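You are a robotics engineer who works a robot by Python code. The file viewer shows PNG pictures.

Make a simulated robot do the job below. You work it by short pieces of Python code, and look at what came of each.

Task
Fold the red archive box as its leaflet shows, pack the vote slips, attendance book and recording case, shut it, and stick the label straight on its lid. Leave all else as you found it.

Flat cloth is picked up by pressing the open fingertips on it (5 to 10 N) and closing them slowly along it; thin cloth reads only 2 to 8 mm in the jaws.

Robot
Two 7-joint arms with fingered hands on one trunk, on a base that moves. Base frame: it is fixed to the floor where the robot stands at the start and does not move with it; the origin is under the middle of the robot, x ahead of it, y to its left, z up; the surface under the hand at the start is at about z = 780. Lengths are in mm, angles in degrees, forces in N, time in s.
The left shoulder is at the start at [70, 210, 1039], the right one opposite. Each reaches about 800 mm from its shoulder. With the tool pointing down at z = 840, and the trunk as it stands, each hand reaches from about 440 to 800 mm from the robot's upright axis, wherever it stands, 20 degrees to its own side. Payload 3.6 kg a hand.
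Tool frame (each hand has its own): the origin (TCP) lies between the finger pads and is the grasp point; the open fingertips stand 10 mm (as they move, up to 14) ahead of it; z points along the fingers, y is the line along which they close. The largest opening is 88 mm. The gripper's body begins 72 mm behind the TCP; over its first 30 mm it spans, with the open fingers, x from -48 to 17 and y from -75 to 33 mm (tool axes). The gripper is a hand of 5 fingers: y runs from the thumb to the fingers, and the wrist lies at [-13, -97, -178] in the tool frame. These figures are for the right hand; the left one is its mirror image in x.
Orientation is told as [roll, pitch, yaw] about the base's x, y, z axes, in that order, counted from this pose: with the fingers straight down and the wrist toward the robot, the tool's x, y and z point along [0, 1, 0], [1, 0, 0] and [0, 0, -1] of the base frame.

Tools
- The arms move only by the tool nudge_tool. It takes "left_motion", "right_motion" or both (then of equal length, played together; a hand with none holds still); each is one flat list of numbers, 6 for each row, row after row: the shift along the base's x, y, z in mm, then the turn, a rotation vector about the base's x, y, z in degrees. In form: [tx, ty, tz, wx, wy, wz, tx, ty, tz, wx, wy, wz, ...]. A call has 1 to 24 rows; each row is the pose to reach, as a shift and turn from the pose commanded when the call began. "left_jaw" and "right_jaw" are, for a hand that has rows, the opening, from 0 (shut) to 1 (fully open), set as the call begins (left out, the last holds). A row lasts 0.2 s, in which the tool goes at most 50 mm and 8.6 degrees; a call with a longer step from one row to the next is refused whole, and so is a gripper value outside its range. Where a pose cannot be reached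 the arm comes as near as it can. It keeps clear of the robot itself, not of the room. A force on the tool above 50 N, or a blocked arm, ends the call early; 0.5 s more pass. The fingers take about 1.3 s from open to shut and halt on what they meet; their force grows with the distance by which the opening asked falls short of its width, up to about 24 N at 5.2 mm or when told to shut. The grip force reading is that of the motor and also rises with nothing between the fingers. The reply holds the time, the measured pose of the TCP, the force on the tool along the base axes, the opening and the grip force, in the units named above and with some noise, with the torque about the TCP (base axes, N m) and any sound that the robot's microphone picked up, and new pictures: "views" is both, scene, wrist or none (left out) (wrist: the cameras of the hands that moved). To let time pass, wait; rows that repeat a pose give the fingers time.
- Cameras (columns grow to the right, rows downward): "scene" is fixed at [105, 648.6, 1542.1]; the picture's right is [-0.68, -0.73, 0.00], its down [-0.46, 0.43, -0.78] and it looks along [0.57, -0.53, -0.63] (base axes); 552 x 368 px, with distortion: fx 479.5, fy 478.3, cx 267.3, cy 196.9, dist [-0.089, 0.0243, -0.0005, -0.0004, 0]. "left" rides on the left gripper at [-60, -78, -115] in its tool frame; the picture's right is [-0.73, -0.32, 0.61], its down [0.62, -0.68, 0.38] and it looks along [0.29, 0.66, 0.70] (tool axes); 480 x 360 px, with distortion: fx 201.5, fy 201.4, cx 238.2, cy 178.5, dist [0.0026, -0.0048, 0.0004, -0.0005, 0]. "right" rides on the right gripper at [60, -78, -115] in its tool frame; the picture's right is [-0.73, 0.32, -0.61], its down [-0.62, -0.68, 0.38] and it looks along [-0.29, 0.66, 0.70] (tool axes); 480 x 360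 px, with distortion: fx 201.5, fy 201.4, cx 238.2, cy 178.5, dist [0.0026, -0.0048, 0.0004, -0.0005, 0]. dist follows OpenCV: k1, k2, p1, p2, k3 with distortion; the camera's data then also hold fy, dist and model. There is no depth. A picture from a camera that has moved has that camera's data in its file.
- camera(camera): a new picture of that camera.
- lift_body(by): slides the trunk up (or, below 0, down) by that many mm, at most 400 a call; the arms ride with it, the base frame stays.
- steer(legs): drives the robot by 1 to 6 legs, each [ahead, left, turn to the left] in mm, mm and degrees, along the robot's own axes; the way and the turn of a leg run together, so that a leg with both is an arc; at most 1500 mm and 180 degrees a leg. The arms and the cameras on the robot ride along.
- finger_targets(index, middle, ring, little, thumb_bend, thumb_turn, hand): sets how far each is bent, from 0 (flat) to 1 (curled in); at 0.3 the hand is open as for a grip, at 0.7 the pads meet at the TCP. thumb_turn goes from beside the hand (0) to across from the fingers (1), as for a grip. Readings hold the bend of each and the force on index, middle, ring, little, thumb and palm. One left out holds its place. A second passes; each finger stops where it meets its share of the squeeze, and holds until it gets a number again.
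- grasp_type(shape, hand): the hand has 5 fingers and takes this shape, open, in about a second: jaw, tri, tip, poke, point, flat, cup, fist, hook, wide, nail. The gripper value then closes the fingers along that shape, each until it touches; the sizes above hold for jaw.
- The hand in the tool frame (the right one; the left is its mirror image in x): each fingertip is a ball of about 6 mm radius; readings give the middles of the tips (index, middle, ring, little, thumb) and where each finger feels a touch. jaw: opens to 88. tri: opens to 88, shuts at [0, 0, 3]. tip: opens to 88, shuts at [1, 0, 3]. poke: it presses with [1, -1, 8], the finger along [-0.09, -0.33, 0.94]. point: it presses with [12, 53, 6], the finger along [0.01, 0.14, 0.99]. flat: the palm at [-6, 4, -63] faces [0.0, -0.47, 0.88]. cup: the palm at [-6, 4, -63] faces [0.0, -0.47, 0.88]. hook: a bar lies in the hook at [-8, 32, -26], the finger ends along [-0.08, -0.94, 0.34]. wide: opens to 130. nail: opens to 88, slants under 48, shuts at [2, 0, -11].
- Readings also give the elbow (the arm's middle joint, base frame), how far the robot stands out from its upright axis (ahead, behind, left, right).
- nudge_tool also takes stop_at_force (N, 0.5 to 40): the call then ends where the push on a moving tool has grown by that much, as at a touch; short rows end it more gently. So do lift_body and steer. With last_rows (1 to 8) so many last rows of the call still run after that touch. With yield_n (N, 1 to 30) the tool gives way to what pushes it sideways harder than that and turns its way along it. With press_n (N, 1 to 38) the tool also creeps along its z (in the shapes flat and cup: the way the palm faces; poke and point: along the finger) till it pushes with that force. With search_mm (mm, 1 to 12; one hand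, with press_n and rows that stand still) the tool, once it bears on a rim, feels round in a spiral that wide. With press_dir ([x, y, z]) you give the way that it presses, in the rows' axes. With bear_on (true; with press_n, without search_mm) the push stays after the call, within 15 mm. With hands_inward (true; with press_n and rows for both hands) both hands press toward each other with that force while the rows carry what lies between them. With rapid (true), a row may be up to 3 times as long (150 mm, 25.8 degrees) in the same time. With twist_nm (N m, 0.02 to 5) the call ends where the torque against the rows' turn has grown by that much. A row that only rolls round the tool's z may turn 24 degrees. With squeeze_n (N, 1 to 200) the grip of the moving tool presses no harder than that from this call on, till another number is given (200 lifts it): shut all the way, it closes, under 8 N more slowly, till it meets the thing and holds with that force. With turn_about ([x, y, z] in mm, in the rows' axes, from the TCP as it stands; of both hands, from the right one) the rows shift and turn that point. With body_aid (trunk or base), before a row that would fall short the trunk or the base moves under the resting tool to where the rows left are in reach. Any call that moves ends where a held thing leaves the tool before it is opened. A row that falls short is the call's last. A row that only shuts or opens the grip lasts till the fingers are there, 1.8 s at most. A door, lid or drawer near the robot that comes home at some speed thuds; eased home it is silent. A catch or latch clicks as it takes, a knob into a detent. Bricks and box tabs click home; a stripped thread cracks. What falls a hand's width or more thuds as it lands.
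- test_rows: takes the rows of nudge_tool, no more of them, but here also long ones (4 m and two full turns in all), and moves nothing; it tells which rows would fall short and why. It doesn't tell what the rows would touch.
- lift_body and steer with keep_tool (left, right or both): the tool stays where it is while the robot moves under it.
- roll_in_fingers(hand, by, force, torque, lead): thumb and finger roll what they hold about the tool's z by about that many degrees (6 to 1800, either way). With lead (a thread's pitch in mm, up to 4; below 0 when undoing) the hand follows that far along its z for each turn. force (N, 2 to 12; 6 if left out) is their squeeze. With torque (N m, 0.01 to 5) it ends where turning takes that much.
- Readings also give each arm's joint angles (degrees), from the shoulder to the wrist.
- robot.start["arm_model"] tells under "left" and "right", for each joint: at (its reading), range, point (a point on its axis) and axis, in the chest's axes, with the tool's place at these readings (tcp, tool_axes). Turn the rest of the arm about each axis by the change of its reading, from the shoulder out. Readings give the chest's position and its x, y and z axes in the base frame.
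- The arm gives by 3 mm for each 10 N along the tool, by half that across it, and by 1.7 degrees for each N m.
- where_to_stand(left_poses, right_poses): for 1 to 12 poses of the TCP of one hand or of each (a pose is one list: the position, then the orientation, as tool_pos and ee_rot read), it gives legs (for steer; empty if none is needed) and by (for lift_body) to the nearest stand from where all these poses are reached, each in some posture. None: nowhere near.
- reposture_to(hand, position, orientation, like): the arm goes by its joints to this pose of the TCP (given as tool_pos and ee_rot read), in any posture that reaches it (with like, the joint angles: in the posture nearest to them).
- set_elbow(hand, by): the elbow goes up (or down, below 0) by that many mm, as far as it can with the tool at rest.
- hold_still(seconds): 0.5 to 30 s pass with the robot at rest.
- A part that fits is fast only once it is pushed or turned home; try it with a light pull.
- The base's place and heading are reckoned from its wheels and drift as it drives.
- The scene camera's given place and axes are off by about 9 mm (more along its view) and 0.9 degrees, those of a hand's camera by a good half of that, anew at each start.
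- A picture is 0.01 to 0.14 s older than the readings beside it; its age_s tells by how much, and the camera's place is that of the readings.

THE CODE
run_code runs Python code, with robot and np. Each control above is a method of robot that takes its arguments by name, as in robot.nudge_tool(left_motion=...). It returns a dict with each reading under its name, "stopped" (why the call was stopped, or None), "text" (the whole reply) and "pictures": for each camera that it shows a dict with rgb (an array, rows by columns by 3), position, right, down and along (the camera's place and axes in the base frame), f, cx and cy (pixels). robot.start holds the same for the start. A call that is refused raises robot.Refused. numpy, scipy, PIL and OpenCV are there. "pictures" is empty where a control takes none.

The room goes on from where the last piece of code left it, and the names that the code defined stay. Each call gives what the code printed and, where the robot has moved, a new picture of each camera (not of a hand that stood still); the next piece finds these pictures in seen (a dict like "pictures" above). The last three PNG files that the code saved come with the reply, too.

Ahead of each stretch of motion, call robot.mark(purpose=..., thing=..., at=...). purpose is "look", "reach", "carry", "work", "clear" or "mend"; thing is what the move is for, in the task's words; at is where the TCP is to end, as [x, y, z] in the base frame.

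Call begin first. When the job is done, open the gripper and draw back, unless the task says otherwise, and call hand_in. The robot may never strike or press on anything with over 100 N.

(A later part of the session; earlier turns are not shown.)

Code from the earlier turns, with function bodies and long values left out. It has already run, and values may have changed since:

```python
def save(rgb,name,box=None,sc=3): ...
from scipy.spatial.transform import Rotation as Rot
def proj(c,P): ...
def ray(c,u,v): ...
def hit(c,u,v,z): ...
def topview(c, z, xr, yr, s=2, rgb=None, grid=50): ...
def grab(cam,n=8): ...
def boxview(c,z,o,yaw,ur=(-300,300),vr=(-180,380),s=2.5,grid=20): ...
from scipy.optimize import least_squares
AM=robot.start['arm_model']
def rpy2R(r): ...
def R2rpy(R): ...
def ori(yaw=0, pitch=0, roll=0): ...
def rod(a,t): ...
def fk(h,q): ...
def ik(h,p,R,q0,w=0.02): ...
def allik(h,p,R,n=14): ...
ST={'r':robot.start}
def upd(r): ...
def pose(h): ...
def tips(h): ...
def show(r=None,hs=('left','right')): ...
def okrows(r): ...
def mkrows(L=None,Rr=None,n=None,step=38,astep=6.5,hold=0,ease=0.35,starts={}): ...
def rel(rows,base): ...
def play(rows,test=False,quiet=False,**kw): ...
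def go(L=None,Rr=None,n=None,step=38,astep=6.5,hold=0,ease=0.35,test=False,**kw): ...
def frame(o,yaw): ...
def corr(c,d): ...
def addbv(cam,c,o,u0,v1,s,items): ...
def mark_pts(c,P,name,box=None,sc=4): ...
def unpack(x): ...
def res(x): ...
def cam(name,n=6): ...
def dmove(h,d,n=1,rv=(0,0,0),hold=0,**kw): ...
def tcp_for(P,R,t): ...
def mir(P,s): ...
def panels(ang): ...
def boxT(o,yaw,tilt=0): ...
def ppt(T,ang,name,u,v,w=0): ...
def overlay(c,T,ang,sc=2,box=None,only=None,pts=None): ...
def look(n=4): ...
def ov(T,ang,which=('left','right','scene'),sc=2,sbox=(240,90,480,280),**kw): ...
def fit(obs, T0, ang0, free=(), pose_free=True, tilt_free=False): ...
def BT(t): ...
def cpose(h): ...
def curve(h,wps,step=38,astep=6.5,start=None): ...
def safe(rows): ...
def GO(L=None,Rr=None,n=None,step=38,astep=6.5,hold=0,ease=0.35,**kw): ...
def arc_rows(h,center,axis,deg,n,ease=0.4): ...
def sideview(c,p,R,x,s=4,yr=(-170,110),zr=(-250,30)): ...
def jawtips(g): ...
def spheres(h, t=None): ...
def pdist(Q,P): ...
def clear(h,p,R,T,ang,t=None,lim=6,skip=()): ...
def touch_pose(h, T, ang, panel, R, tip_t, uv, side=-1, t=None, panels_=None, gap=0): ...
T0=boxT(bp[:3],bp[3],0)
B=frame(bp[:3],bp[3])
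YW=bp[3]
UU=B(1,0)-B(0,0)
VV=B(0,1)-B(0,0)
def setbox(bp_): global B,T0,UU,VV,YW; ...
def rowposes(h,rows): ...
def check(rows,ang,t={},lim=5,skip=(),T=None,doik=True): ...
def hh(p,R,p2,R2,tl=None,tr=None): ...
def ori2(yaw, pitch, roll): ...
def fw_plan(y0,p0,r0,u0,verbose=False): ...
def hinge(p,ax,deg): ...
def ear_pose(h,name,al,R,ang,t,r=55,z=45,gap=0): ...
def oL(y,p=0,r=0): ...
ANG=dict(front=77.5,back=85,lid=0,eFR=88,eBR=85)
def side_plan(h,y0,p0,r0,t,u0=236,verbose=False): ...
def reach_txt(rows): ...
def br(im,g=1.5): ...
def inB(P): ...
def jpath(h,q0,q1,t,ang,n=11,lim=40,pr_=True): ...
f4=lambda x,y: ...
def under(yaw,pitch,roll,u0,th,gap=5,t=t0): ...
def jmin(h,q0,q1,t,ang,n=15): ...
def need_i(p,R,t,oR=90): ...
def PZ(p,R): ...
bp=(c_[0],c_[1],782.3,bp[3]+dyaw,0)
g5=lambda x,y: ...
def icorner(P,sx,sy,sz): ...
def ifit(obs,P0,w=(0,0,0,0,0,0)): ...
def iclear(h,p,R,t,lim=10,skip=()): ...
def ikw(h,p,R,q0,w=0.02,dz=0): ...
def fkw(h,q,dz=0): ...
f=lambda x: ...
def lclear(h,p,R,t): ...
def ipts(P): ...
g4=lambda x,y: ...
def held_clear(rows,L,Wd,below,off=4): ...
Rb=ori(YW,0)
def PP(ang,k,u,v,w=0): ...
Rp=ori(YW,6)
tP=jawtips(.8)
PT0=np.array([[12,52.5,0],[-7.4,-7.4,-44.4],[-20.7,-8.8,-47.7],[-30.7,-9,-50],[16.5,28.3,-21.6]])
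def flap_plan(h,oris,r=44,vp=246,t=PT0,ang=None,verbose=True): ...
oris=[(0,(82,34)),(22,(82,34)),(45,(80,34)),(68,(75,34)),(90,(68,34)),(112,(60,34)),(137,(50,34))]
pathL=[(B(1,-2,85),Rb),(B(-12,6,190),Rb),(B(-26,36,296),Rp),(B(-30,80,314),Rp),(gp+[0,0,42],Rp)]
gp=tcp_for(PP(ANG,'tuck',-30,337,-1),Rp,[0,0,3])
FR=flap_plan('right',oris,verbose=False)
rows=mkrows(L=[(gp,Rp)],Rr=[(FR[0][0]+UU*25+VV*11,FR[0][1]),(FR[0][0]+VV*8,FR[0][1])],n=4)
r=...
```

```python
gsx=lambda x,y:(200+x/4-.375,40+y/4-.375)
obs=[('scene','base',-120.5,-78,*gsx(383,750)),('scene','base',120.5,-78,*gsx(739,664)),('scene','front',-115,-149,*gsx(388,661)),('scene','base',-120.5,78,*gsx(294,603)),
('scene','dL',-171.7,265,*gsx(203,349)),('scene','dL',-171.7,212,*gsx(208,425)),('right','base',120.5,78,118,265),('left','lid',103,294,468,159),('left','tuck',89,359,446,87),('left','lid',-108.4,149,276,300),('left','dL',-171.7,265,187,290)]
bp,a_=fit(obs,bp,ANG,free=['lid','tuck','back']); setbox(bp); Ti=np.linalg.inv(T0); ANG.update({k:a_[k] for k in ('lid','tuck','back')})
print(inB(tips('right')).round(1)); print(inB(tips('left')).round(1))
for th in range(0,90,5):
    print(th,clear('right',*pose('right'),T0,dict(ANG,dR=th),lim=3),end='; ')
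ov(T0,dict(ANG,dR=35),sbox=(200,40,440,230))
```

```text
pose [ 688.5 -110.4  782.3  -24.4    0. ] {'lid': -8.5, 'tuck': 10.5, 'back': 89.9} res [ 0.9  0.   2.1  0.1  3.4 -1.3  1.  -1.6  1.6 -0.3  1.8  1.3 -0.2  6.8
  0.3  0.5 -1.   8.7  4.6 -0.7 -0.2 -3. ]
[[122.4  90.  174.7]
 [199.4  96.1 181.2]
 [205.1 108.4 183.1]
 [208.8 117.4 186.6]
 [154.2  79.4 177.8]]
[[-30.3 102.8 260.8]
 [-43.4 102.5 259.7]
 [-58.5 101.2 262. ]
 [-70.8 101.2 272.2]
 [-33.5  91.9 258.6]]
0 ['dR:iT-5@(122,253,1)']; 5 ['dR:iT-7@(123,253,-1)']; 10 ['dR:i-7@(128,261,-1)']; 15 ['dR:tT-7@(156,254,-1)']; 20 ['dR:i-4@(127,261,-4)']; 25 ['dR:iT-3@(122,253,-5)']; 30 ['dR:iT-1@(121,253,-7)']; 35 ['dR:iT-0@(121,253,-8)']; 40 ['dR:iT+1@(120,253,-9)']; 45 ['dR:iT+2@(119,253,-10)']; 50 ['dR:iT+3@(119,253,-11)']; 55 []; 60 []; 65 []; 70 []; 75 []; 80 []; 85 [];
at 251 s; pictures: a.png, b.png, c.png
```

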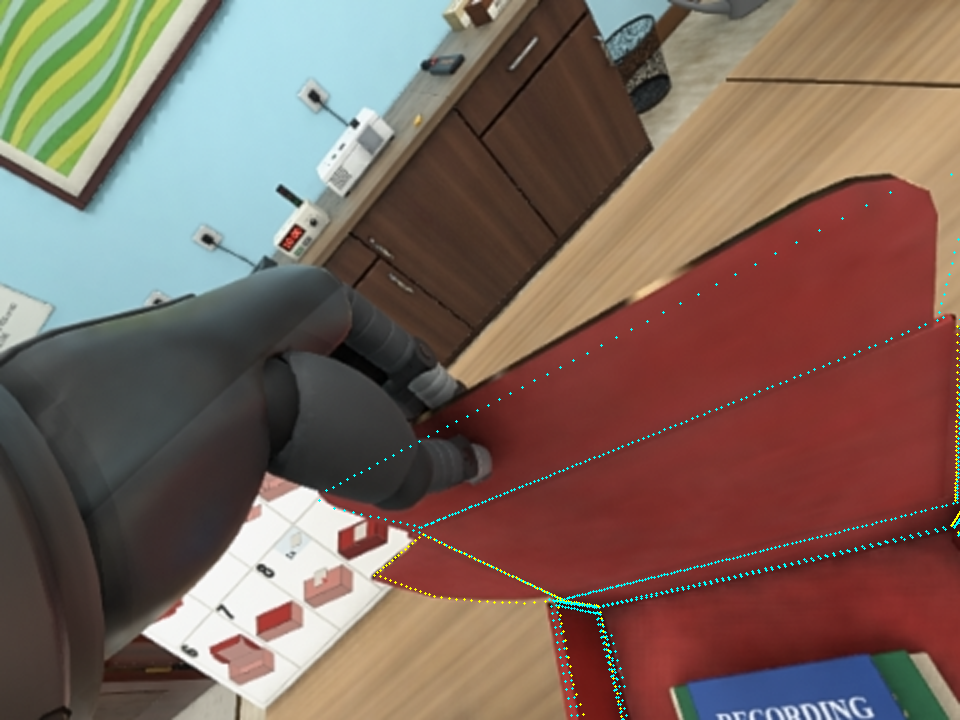

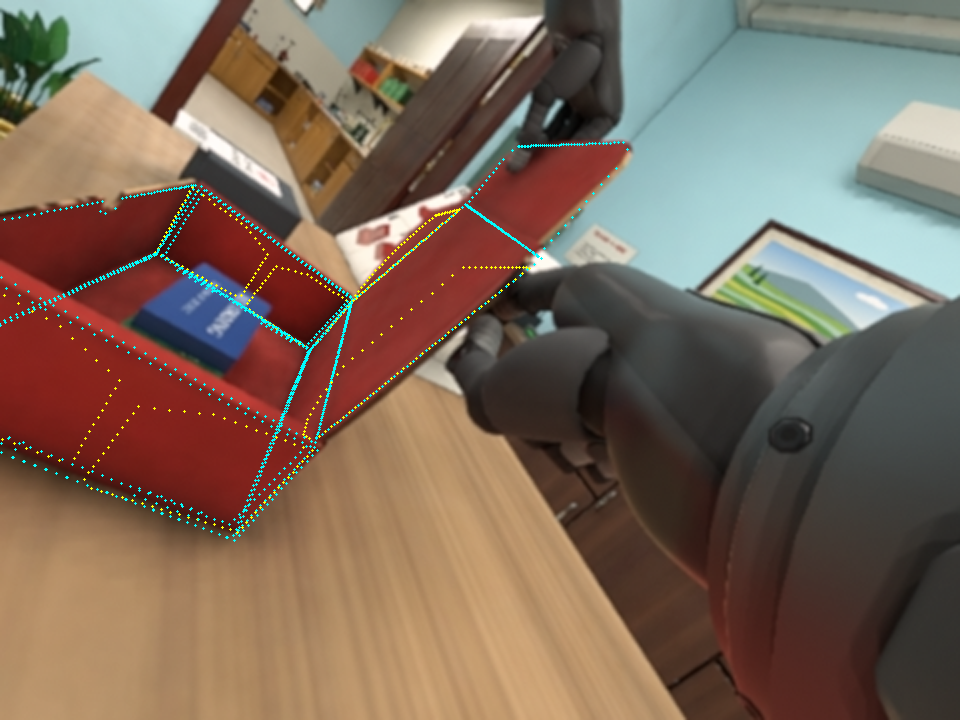

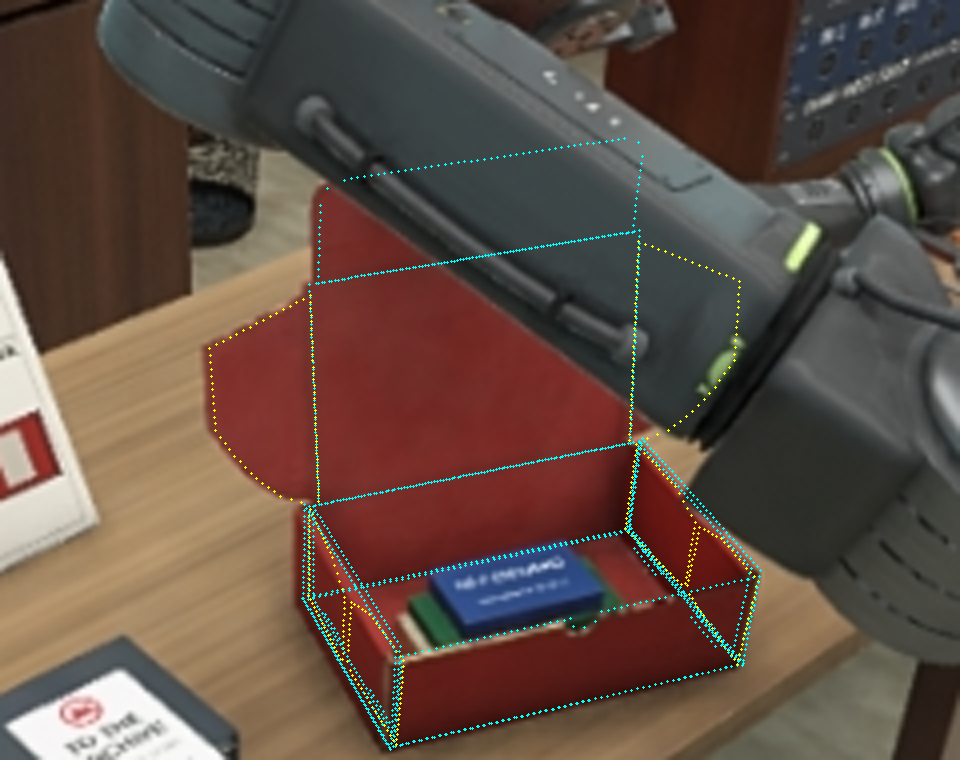

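```python
bp_rot=bp
bp=(693.8,-133.3,782.3,-10.9,0); setbox(bp); Ti=np.linalg.inv(T0); ANG.update(back=84.5,lid=1,tuck=0)
robot.mark(purpose='mend',thing='red archive box (let it turn back square)',at=(FR[0][0]+UU*40+VV*8).round().tolist())
r=GO(Rr=FR[3::-1]+[(FR[0][0]+VV*10+UU*8,FR[0][1]),(FR[0][0]+VV*10+UU*42,FR[0][1])],step=24); show()
look(); ov(T0,ANG,sbox=(200,40,440,230))
```

```text
t 253.2 stopped: None
  right [763.8, -389.0, 920.7] [-0.1, -34.0, 71.6] F [-1.1, -0.5, 0.1] w 0.0 ff [0.0, 0.0, 0.0, 0.0, 0.0, 0.1] q [62.0, 52.0, -73.0, 62.0, -28.0, 66.0, 83.0]
  > right joints allow a turn about the tool's z of: [60.0, -10.0]
t 253.2 stopped: None
  left [795.3, -122.3, 1044.6] [0.0, -6.0, -10.9] F [-0.1, 0.0, -0.2] w 0.0 ff [7.4, 3.7, 1.6, 1.0, 14.2, 0.0] q [115.0, 24.0, -115.0, 105.0, 64.0, -62.0, 88.0]
  right [763.8, -389.0, 920.7] [-0.1, -34.0, 71.6] F [-1.1, -0.5, 0.1] w 0.0 ff [0.0, 0.0, 0.0, 0.0, 0.0, 0.1] q [62.0, 52.0, -73.0, 62.0, -28.0, 66.0, 83.0]
  > right joints allow a turn about the tool's z of: [60.0, -10.0]
at 253 s; pictures: scene, right, a.png, b.png, c.png
```

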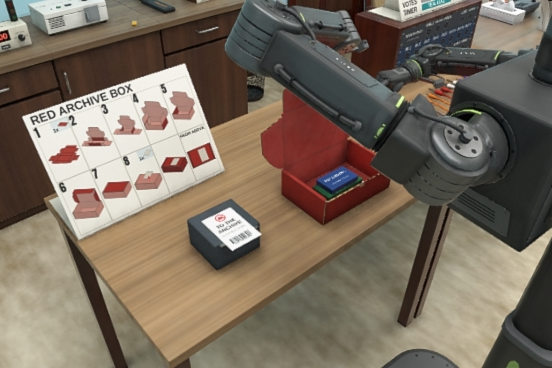

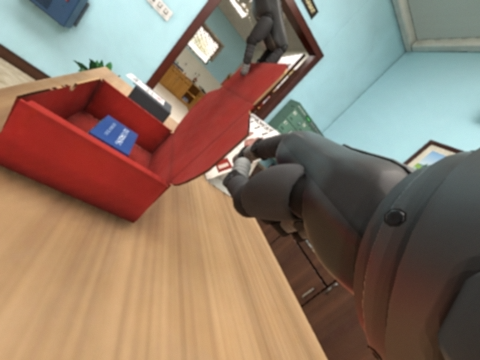

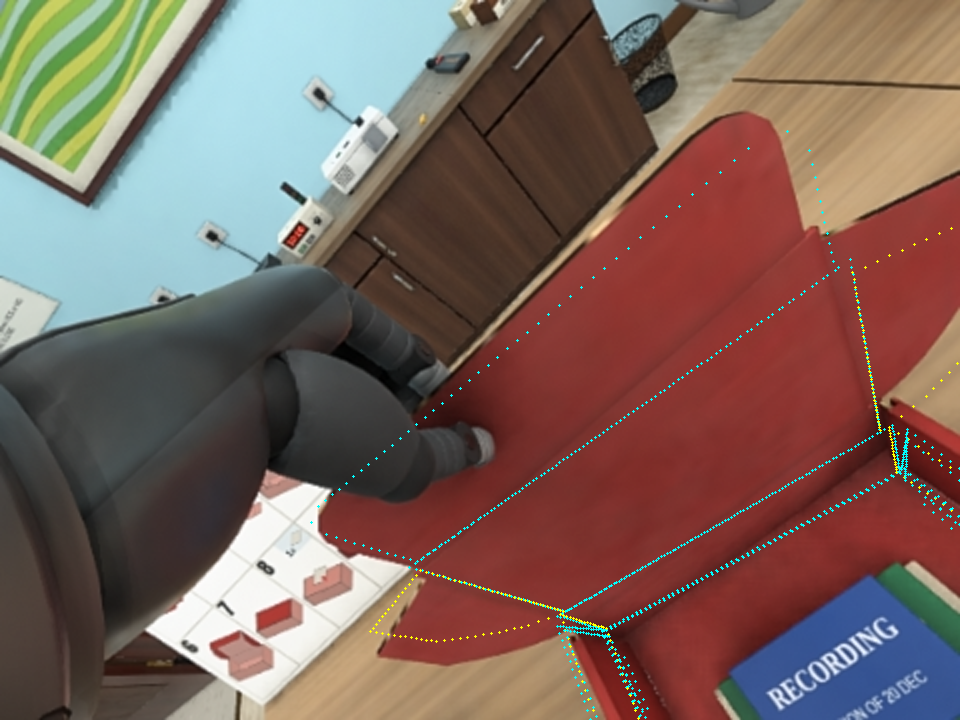

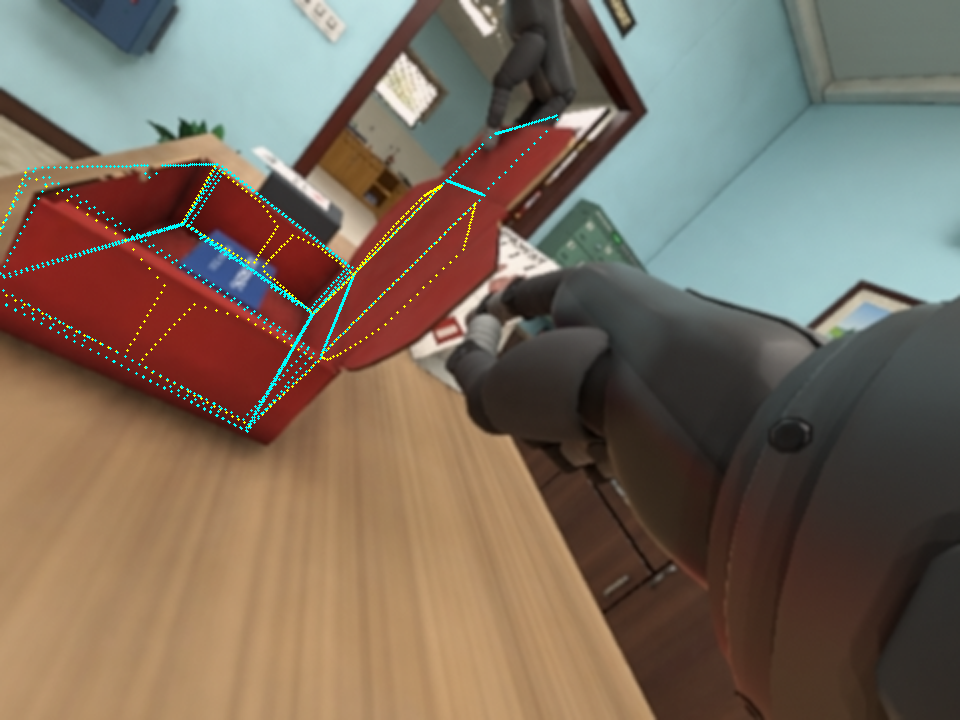

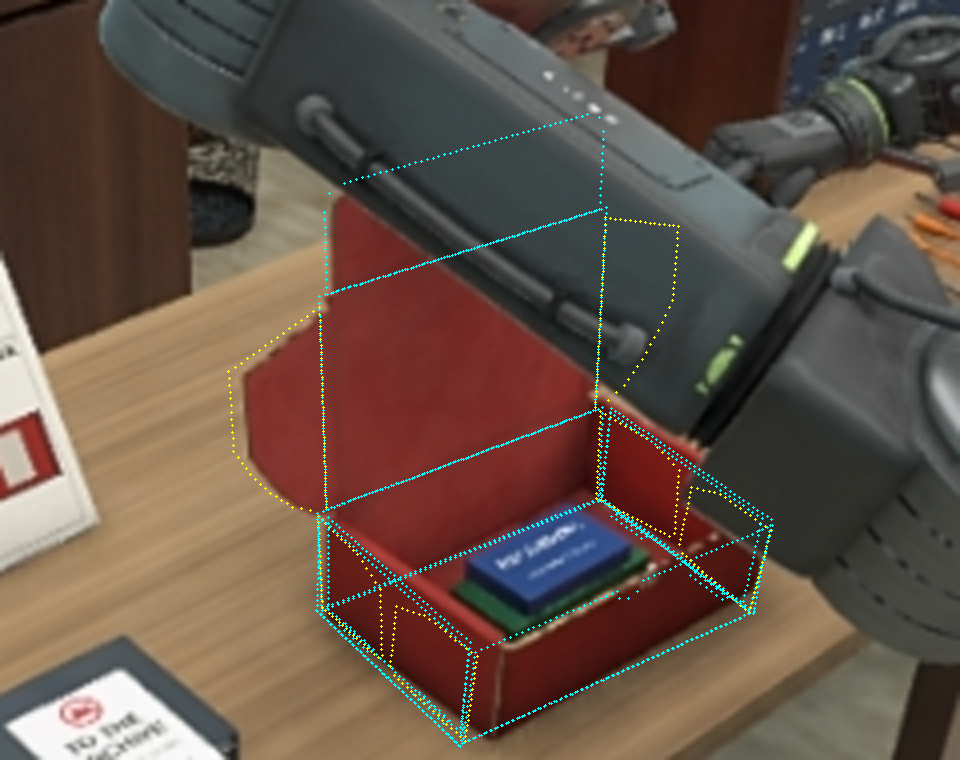

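```python
obs=[('scene','base',-120.5,-78,*gsx(496,739)),('scene','front',-115,-149,*gsx(504,645)),('scene','dL',-171.7,265,*gsx(243,376)),('scene','dL',-171.7,212,*gsx(248,455)),
('right','base',120.5,78,134,223),('right','front',115,-149,20,96),('left','lid',103,294,403,115.5),('left','dL',-171.7,265,189,327.5),('left','base',110,76,448,226)]
bp,a_=fit(obs,bp,ANG,free=['lid','back']); setbox(bp); Ti=np.linalg.inv(T0); ANG.update({k:a_[k] for k in ('lid','back')})
ov(T0,ANG,sbox=(200,40,440,230))
ZZ=np.array([0,0,1.])
def Rhs(s,yin,tilt,lean=0):
    a,t=np.radians(yin),np.radians(tilt)
    z=np.cos(t)*(-s*np.sin(a)*UU+np.cos(a)*VV)-np.sin(t)*ZZ; y=s*np.cos(a)*UU+np.sin(a)*VV
    return Rot.from_rotvec(-UU*np.radians(lean)).as_matrix()@np.c_[np.cross(y,z),y,z]
CH=np.array(ST['r']['chest position']); CA=np.array(ST['r']['chest axes']).T
for h,s in (('right',1),('left',-1)):
    for nm,p,R in [('p1 start',B(s*150,85,160),Rhs(s,28,15)),('p1 end',B(s*72,32,160),Rhs(s,40,15)),('fork0',B(s*140,78,160),Rhs(s,90,20)),('fork1',B(s*77,80,160),Rhs(s,90,20))]:
        print(h,nm,[(q.round().astype(int).tolist(),round(mg)) for q,e,mg in allik(h,CA.T@(p-CH),CA.T@R,n=8)])
```

```text
pose [ 696.4 -146.3  782.3   -5.6    0. ] {'lid': -1.1, 'back': 85.7} res [ -1.3   0.5   1.2  -0.1   0.6   0.4   0.9   0.8  -0.2   1.4  -3.1   1.1
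   0.1   6.7  -0.5  -2.6 -10.5   0.2]
right p1 start [([4, 17, -24, 118, 147, 53, -51], 17), ([0, 7, -16, 118, -31, -46, 116], 26)]
right p1 end [([3, 23, -37, 125, 146, 54, -48], 18), ([-6, 8, -25, 125, -29, -45, 112], 19)]
right fork0 [([20, 37, -19, 95, -87, 43, -155], 17), ([86, 56, -119, 95, -131, -20, -72], 28), ([76, 59, -106, 95, 30, 16, 122], 41), ([21, 39, -21, 95, 95, -42, 24], 39)]
right fork1 [([71, 52, -99, 98, 48, 7, 103], 46), ([77, 52, -107, 98, -115, -10, -91], 40), ([31, 43, -43, 98, 90, -26, 37], 46)]
left p1 start [([5, 20, -29, 119, 142, 59, -44], 22)]
left p1 end [([-1, 16, -33, 125, 142, 53, -52], 19), ([-7, 6, -26, 125, -36, -47, 116], 19)]
left fork0 [([18, 42, -23, 100, -88, 36, -150], 22), ([80, 60, -112, 100, -124, -15, -82], 35), ([20, 46, -28, 100, 96, -31, 29], 44), ([71, 61, -100, 100, 38, 11, 113], 44)]
left fork1 [([63, 54, -89, 102, 97, 2, 50], 42), ([58, 54, -83, 102, -104, 1, -111], 42), ([24, 39, -33, 102, 78, -30, 44], 42), ([30, 45, -44, 102, -99, 22, -132], 40)]
at 253 s; pictures: a.png, b.png, c.png
```

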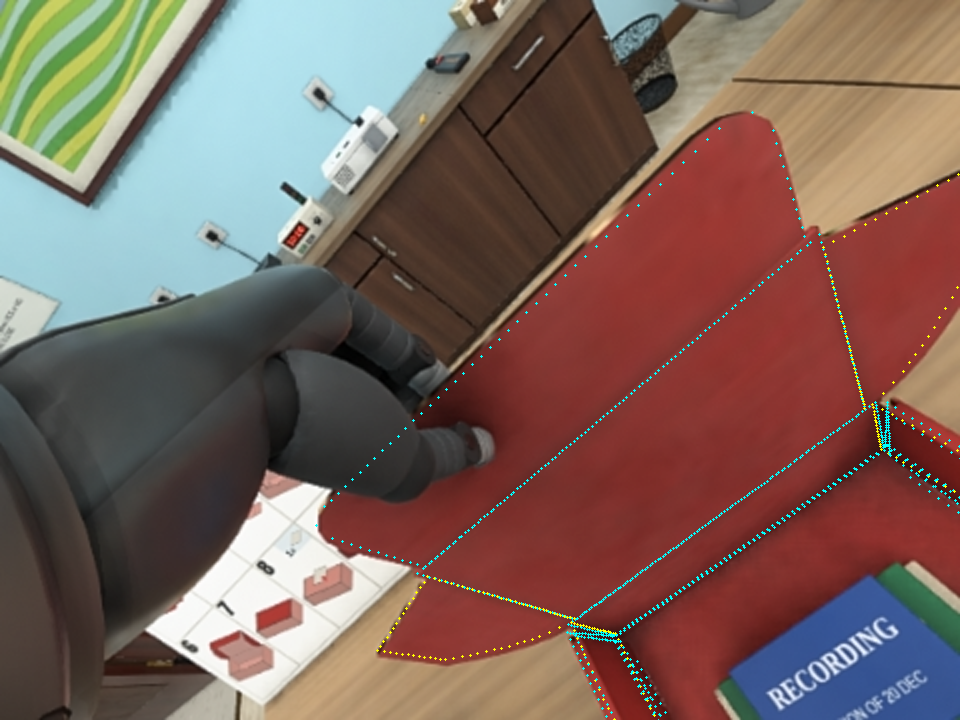

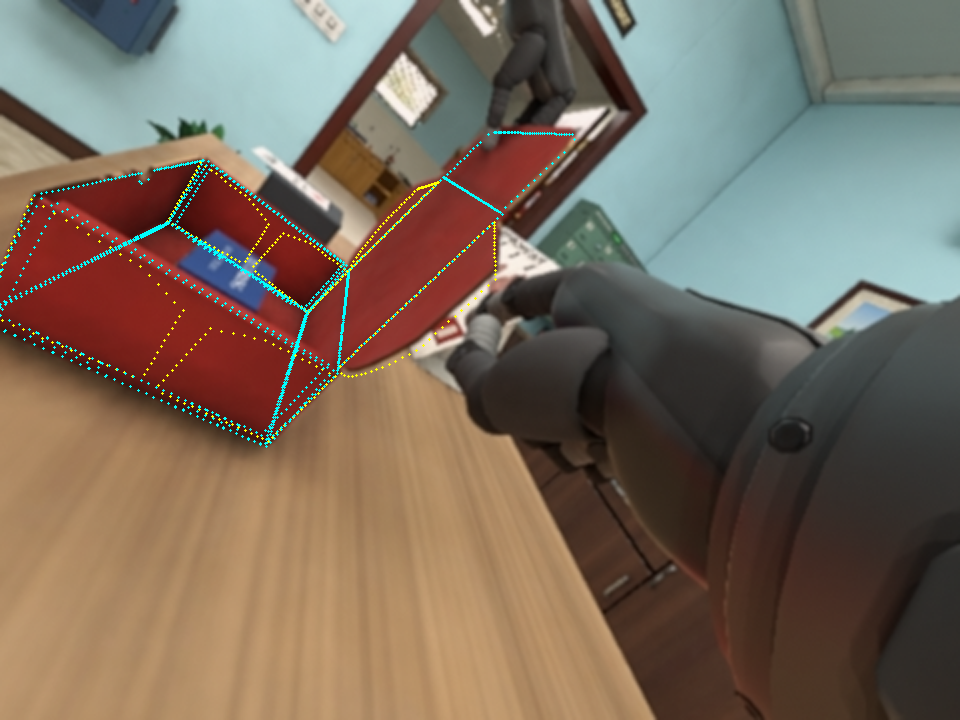

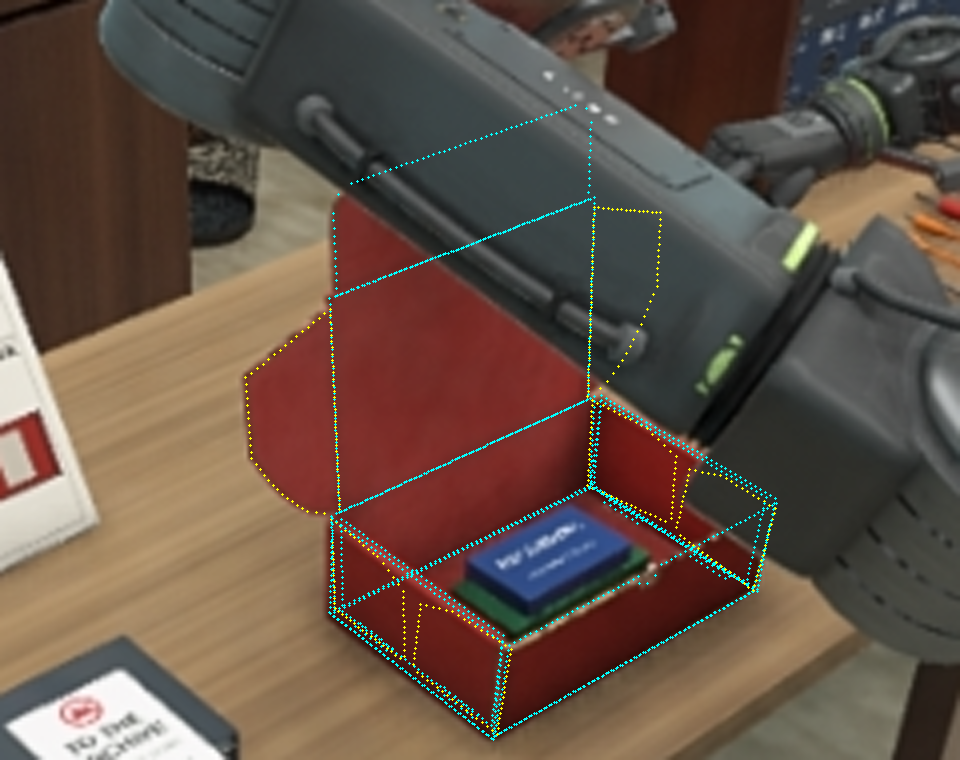

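```python
pL,RL=pose('left'); tl=tips('left'); pin=(tl[4]+tl[:3].mean(0)*0.0+ (tl[0]*0.6+tl[1]*0.3+tl[2]*0.1))/2
Mt=T0@panels(ANG)['tuck'][0]; pin_t=(np.linalg.inv(Mt)@np.r_[pin,1])[:3]; pin_tool=RL.T@(pin-pL); print(pin_t.round(1),pin_tool.round(1),ST['r']['left_elbow'])
def tuck_path(seq):
    out=[]
    for al,th,pt in seq:
        a=dict(ANG,lid=180-ANG['back']-al,tuck=th); R=Rot.from_rotvec(UU*np.radians(pt-6)).as_matrix()@RL
        out.append((tcp_for(PP(a,'tuck',*pin_t),R,pin_tool),R))
    return out
seq=[(88,4,20),(86,20,36),(87,45,53),(91,70,63),(95,90,69),(98,108,74)]
TP=tuck_path(seq); ql=np.array(ST['r']['left_joint angles'])
for p,R in TP: print(inB(p)[0].round(),np.round(R2rpy(R)),[(q.round().astype(int).tolist(),round(mg)) for q,e,mg in allik('left',CA.T@(p-CH),CA.T@R,n=8)])
print(reach_txt(mkrows(L=TP)))
# self motion at the present pose
q=ql.copy()
for q3 in range(-110,-10,12):
    rg=np.array(AM['left']['range'])
    f=lambda x:np.r_[fkw('left',x)[0]-fkw('left',ql)[0],200*Rot.from_matrix(fkw('left',x)[1]@fkw('left',ql)[1].T).as_rotvec(),(x[2]-q3)]
    s=least_squares(f,q); q=s.x; print(q.round(),round(np.linalg.norm(s.fun),1),np.round(fk('left',q)[2][3] if np.ndim(fk('left',q)[2])==2 else fk('left',q)[2]))
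```

```text
[-33.8 337.4   2.5] [ 0.2 -0.8  2.5] [603.2, 183.2, 1295.6]
[-34.  68. 262.] [  1. -20. -11.] [([121, 23, -123, 119, 44, -67, 110], 14), ([123, 21, -125, 119, -136, 65, -68], 16)]
[-34.  50. 257.] [  3. -36. -12.] [([15, -12, -28, 128, -29, -76, 10], 5), ([133, 4, -143, 128, -151, 75, -35], 4)]
[-34.  38. 245.] [  6. -53. -14.] [([8, 3, -37, 129, -43, -57, 32], 15), ([13, 9, -42, 129, 137, 63, -141], 15)]
[-34.  40. 231.] [ 10. -63. -17.] [([10, 13, -45, 124, 121, 52, -125], 20), ([7, 10, -42, 124, -60, -48, 52], 20)]
[-34.  48. 218.] [ 13. -68. -20.] [([8, 12, -43, 118, -73, -45, 67], 26)]
[-34.  57. 206.] [ 17. -73. -24.] [([9, 13, -45, 112, 94, 44, -99], 32), ([9, 14, -45, 112, -86, -45, 81], 32)]
left hand would fall short: row 7, 8, 9, 10, 11 (row 7: joint 3, 6 at its end (1 is at the shoulder); short by 11.0 mm and 9.0 degrees; another posture of the arm reaches the last pose; with body_aid the robot looks for a place from which the rows are in reach)
[ 111.   26. -110.  105.   61.  -66.   86.] 0.0 [340. 318.  97.]
[101.  28. -98. 105.  56. -74.  81.] 0.0 [347. 328.  54.]
[ 91.  28. -86. 105.  51. -82.  75.] 0.0 [352. 329.  10.]
[ 81.  27. -74. 105.  45. -89.  69.] 0.0 [353. 322. -34.]
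[ 72.  23. -62. 105.  37. -95.  61.] 0.0 [350. 306. -78.]
[  62.   17.  -50.  105.   28. -101.   51.] 0.0 [ 342.  279. -122.]
[  53.    8.  -38.  105.   15. -106.   39.] 0.0 [ 328.  236. -163.]
[  46.   -4.  -26.  105.    0. -108.   24.] 0.0 [ 306.  176. -193.]
[  40.  -19.  -14.  105.  -17. -105.    6.] 0.0 [ 277.  104. -201.]
at 253 s; pictures: scene
```

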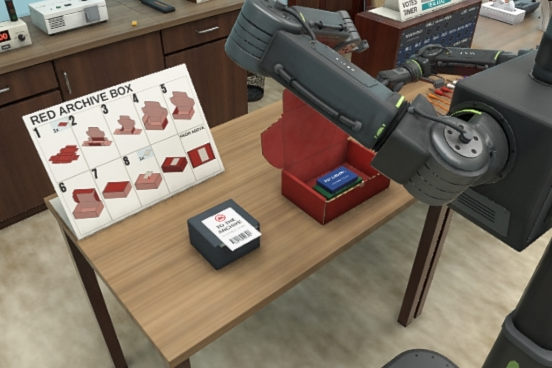

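```python
def iko(h,p,R,q0,off,w=0.3): return ik(h,CA.T@(np.asarray(p)-CH)-off,CA.T@R,np.array(q0,float),w=w)
def follow(h,poses,q0,off0,off1,w=0.6):
    q=np.array(q0,float); worst=(0,99); 
    p0,R0=poses[0]
    for s in np.linspace(0,1,5)[1:]:
        q,e,mg=iko(h,p0,R0,q,np.array(off0)*(1-s)+np.array(off1)*s,w)
    qs=[q.round().astype(int).tolist()]
    for (pa,Ra),(pb,Rb_) in zip(poses[:-1],poses[1:]):
        for s in (.34,.67,1):
            R=Rot.from_rotvec(Rot.from_matrix(Rb_@Ra.T).as_rotvec()*s).as_matrix()@Ra
            qn,e,mg=iko(h,pa+(pb-pa)*s,R,q,np.array(off1),w); worst=(max(worst[0],round(e)),min(worst[1],round(mg))); q=qn
        qs.append(q.round().astype(int).tolist())
    return worst,qs
for off in [(-100,0,0),(-150,0,0),(0,0,150),(0,0,220),(-80,0,100),(-120,0,80),(-100,-80,60),(0,-120,100),(-60,-120,60)]:
    w_,qs=follow('left',[(pL,RL)]+TP,ql,(0,0,0),off); print(off,w_,qs[0],qs[2],qs[3],qs[-1])
```

```text
(-100, 0, 0) (0, 0) [106, 17, -109, 76, 69, -57, 67] [102, 25, -114, 107, 17, -72, 104] [77, 29, -98, 109, -17, -81, 95] [33, 17, -57, 92, -75, -52, 93]
(-150, 0, 0) (0, 9) [101, 10, -105, 56, 73, -54, 53] [94, 24, -105, 94, 15, -65, 95] [78, 26, -97, 98, -16, -72, 97] [44, 16, -64, 79, -72, -54, 102]
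(0, 0, 150) (51, 0) [94, 23, -117, 100, 40, -60, 97] [105, 3, -147, 115, 13, -81, 145] [40, 29, -89, 109, -50, -81, 93] [12, 14, -56, 82, -107, -59, 116]
(0, 0, 220) (0, 4) [83, 21, -116, 93, 31, -58, 98] [43, 28, -88, 104, -30, -75, 92] [19, 23, -69, 95, -68, -63, 95] [13, 7, -56, 60, -116, -65, 131]
(-80, 0, 100) (0, 3) [96, 19, -111, 81, 54, -54, 78] [81, 26, -108, 105, -1, -76, 103] [48, 27, -82, 103, -40, -72, 90] [26, 14, -59, 77, -94, -55, 112]
(-120, 0, 80) (0, 9) [95, 15, -109, 68, 61, -51, 67] [82, 25, -104, 97, 3, -69, 99] [59, 26, -88, 97, -32, -71, 95] [34, 13, -62, 72, -87, -55, 113]
(-100, -80, 60) (0, 12) [99, 29, -109, 82, 60, -51, 66] [81, 41, -100, 110, 1, -66, 94] [60, 41, -88, 110, -31, -68, 96] [31, 28, -60, 88, -82, -54, 112]
(0, -120, 100) (0, 7) [99, 45, -114, 110, 44, -56, 82] [69, 54, -100, 129, -13, -74, 96] [36, 53, -78, 125, -47, -70, 94] [9, 35, -50, 101, -96, -55, 116]
(-60, -120, 60) (0, 12) [101, 40, -111, 96, 56, -52, 69] [79, 51, -100, 120, -2, -67, 94] [56, 51, -87, 120, -34, -69, 96] [23, 37, -56, 98, -84, -54, 112]
at 253 s; pictures: none, as the robot has not moved
```

```python
fam={'p1':lambda s:[(B(s*175,85,160),Rhs(s,26,15)),(B(s*150,85,160),Rhs(s,28,15)),(B(s*72,32,160),Rhs(s,40,15)),(B(s*150,50,160),Rhs(s,65,18)),(B(s*140,78,160),Rhs(s,88,20)),(B(s*77,80,160),Rhs(s,88,20))]}
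for off in [(-130,0,0),(-130,0,-60),(-110,0,40),(-140,0,40)]:
    w_,qs=follow('left',[(pL,RL)]+TP,ql,(0,0,0),off); print(off,'tuck',w_,qs[-1])
    for h,s,q0 in (('left',-1,qs[-1]),('right',1,[30,15,-30,90,-31,-30,116]),('right',1,[30,15,-30,90,147,30,-51])):
        w2,q2=follow(h,fam['p1'](s),q0,off,off); print('   ',h,w2,q2[0],q2[2],q2[4],q2[5])
    w2,q2=follow('right',[(B(10,60,225),ori(YW,0)),(B(10,-10,190),ori(YW,0)),(B(10,-50,150),ori(YW,5)),(B(10,-55,110),ori(YW,35)),(B(10,-70,85),ori(YW,20))],[90,20,-110,90,50,-60,80],off,off); print('    close',w2,q2[0],q2[3])
print(inB(tips('right')).round(), clear('right',*pose('right'),T0,ANG,lim=40))
```

```text
(-130, 0, 0) tuck (0, 5) [39, 17, -61, 84, -73, -54, 98]
    left (0, 27) [22, 8, -17, 91, -34, -44, 127] [16, 5, -25, 100, -28, -43, 119] [80, 39, -111, 63, 30, 25, 135] [78, 34, -107, 65, 33, 18, 130]
    right (1, 28) [23, 7, -15, 88, -29, -40, 121] [17, 7, -24, 99, -22, -40, 115] [47, 26, -31, 55, 105, -47, 6] [47, 21, -34, 59, 98, -40, 13]
    right (1, 0) [25, 13, -23, 88, 151, 43, -50] [22, 16, -34, 99, 156, 44, -51] [55, 33, -57, 55, 132, -36, -2] [53, 27, -52, 59, 117, -32, 8]
    close (1, 0) [100, 11, -106, 68, 71, -61, 64] [103, -1, -146, 108, 16, -81, 147]
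(-130, 0, -60) tuck (0, 3) [44, 19, -60, 92, -62, -55, 88]
    left (0, 28) [26, 8, -17, 97, -27, -52, 119] [21, 6, -24, 106, -22, -52, 113] [46, 31, -31, 70, 95, -43, 25] [48, 26, -36, 72, 87, -38, 34]
    right (0, 30) [27, 9, -16, 95, -22, -49, 116] [22, 8, -24, 106, -16, -50, 110] [49, 28, -30, 63, 98, -48, 19] [50, 24, -34, 66, 92, -42, 26]
    right (8, 0) [28, 11, -19, 95, 158, 50, -61] [24, 11, -28, 106, 163, 51, -65] [63, 39, -64, 63, 132, -33, 8] [61, 33, -61, 66, 117, -29, 20]
    close (0, 0) [107, 10, -108, 66, 80, -63, 60] [110, 6, -138, 115, 19, -81, 139]
(-110, 0, 40) tuck (0, 4) [33, 16, -60, 83, -82, -54, 103]
    left (0, 26) [16, 6, -16, 90, -40, -39, 131] [10, 4, -24, 98, -34, -37, 123] [69, 41, -99, 64, 20, 24, 134] [69, 35, -99, 66, 27, 16, 128]
    right (0, 26) [17, 5, -13, 88, -35, -34, 124] [11, 6, -23, 98, -28, -34, 118] [71, 37, -103, 57, 19, 30, 138] [72, 32, -103, 60, 24, 22, 133]
    right (0, 3) [20, 14, -24, 88, 144, 40, -43] [17, 17, -36, 98, 148, 41, -43] [48, 33, -52, 57, 131, -36, -6] [46, 27, -48, 60, 117, -31, 4]
    close (0, 0) [97, 13, -107, 75, 65, -60, 71] [52, 25, -93, 106, -22, -81, 95]
(-140, 0, 40) tuck (0, 10) [39, 15, -64, 75, -79, -54, 108]
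    left (0, 25) [22, 6, -17, 82, -41, -37, 134] [15, 4, -23, 92, -34, -35, 124] [71, 34, -102, 51, 19, 30, 139] [71, 29, -102, 53, 25, 23, 134]
    right (0, 25) [23, 4, -13, 79, -36, -32, 126] [16, 5, -23, 91, -27, -32, 119] [71, 29, -105, 41, 17, 38, 143] [72, 25, -105, 45, 21, 30, 139]
    right (0, 3) [25, 12, -23, 79, 144, 37, -42] [22, 15, -36, 91, 149, 38, -43] [53, 25, -49, 41, 130, -43, -12] [51, 19, -43, 45, 117, -38, -4]
    close (0, 1) [93, 10, -104, 64, 66, -59, 63] [69, 21, -111, 101, -11, -80, 110]
[[189.  89. 168.]
 [268.  91. 175.]
 [274. 103. 177.]
 [279. 112. 181.]
 [222.  78. 172.]] ['dR:iT+10@(189,245,0)']
at 253 s; pictures: none, as the robot has not moved
```

```python
robot.mark(purpose='work',thing='top (tuck) flap of the lid: stand back to fold it',at=pL.round().tolist())
r=upd(robot.steer(legs=[[-140,0,0]],keep_tool='left')); show(r); print(r['robot x, y, heading'],r['chest position'])
CH=np.array(r['chest position']); CA=np.array(r['chest axes']).T
print(reach_txt(mkrows(L=TP)))
look(); ov(T0,ANG,sbox=(200,40,440,230))
```

```text
t 257.1 stopped: None
  left [798.4, -121.9, 1045.3] [0.0, -6.0, -10.7] F [-0.2, -0.2, 0.2] w 0.0 ff [11.2, 4.4, 0.6, 1.7, 17.7, 0.0] q [105.0, 11.0, -112.0, 62.0, 76.0, -52.0, 58.0]
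  right [627.9, -371.7, 921.2] [-0.1, -34.0, 71.6] F [-1.6, 0.3, 0.2] w 0.0 ff [0.0, 0.1, 0.0, 0.0, 0.1, 0.0] q [62.0, 52.0, -73.0, 62.0, -28.0, 66.0, 83.0]
[95.0, -64.1, -7.4] [97.7, -67.5, 1183.1]
every row is in reach
at 257 s; pictures: scene, right, left, a.png, b.png, c.png
```

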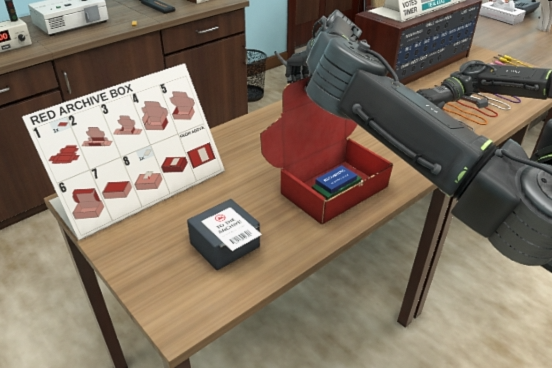

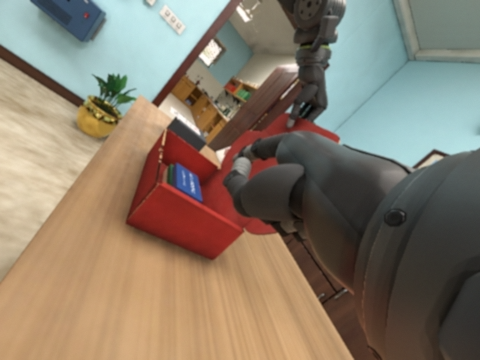

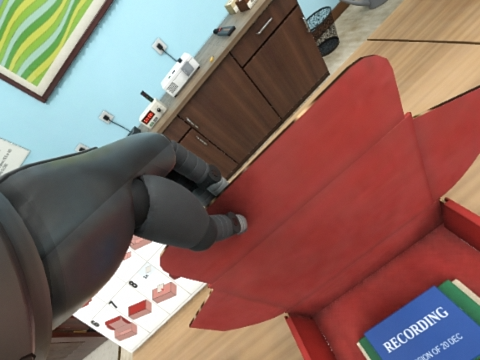

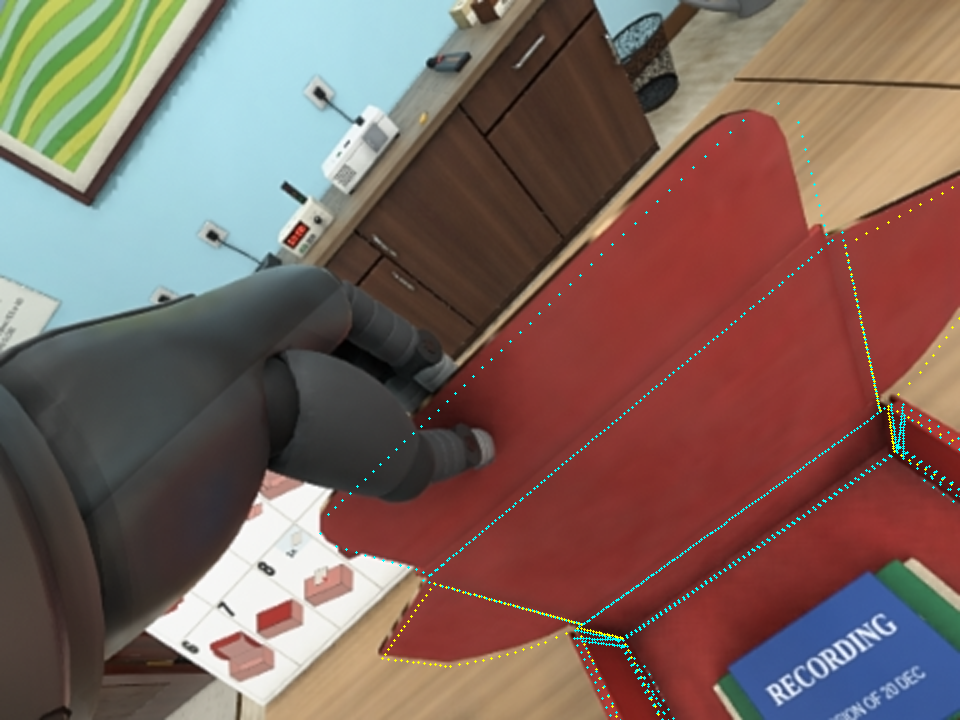

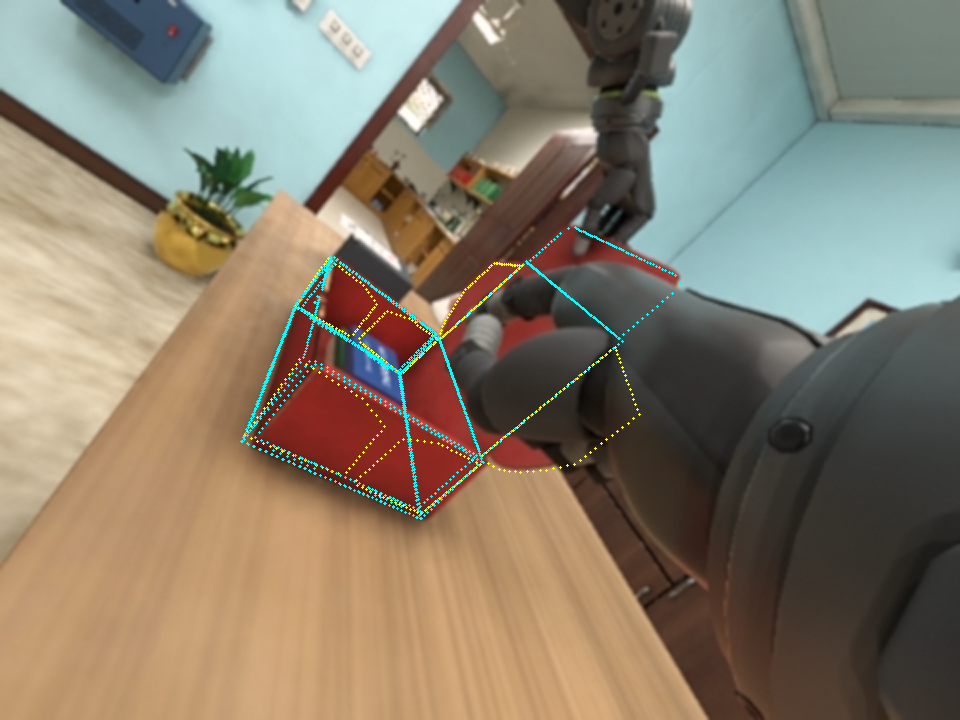

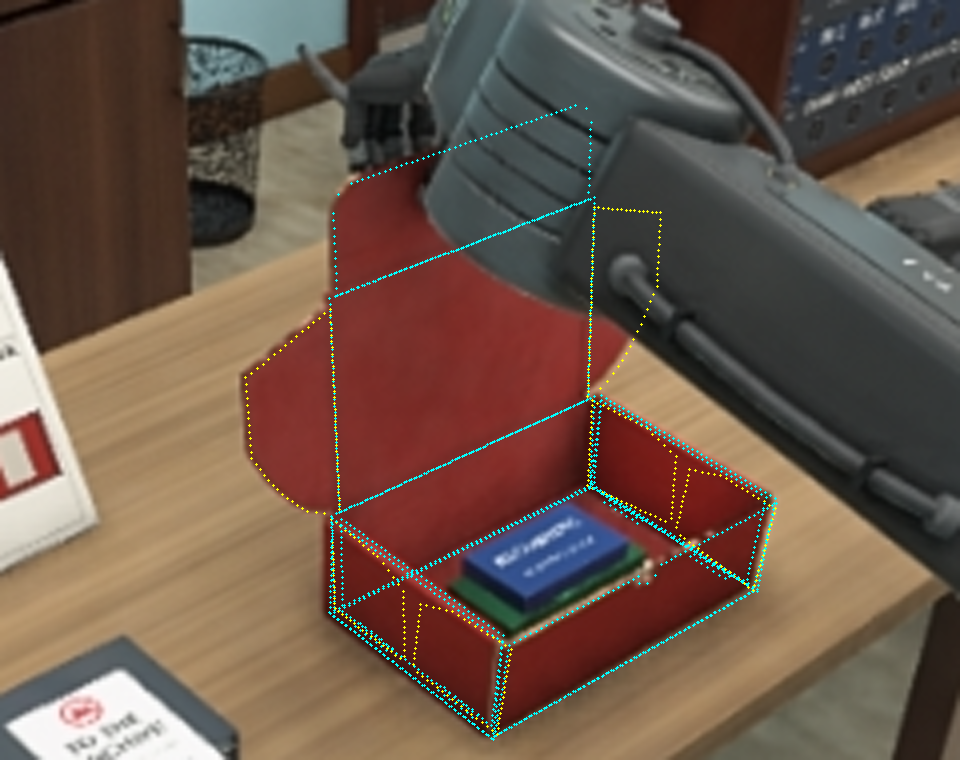

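```python
bp=(bp[0]+3,bp[1],bp[2],bp[3],0); setbox(bp); Ti=np.linalg.inv(T0)
pL,RL=pose('left'); TP=tuck_path(seq)
robot.mark(purpose='work',thing='top (tuck) flap of the lid (fold)',at=TP[-1][0].round().tolist())
r=GO(L=TP[:3],step=12,astep=5,left_jaw=0.0,squeeze_n=200)
look(); ov(T0,dict(ANG,lid=180-ANG['back']-87,tuck=45),sbox=(200,40,440,230))
```

```text
t 259.5 stopped: None
  left [737.6, -116.8, 1033.5] [6.2, -53.2, -14.2] F [-3.2, 2.0, 12.6] w 0.0 ff [14.1, 10.8, 2.4, 4.0, 24.4, 0.0] q [99.0, 19.0, -124.0, 101.0, -4.0, -79.0, 119.0]
  > left joints allow a turn about the tool's z of: [300.0, 0.0]
at 260 s; pictures: scene, left, a.png, b.png, c.png
```

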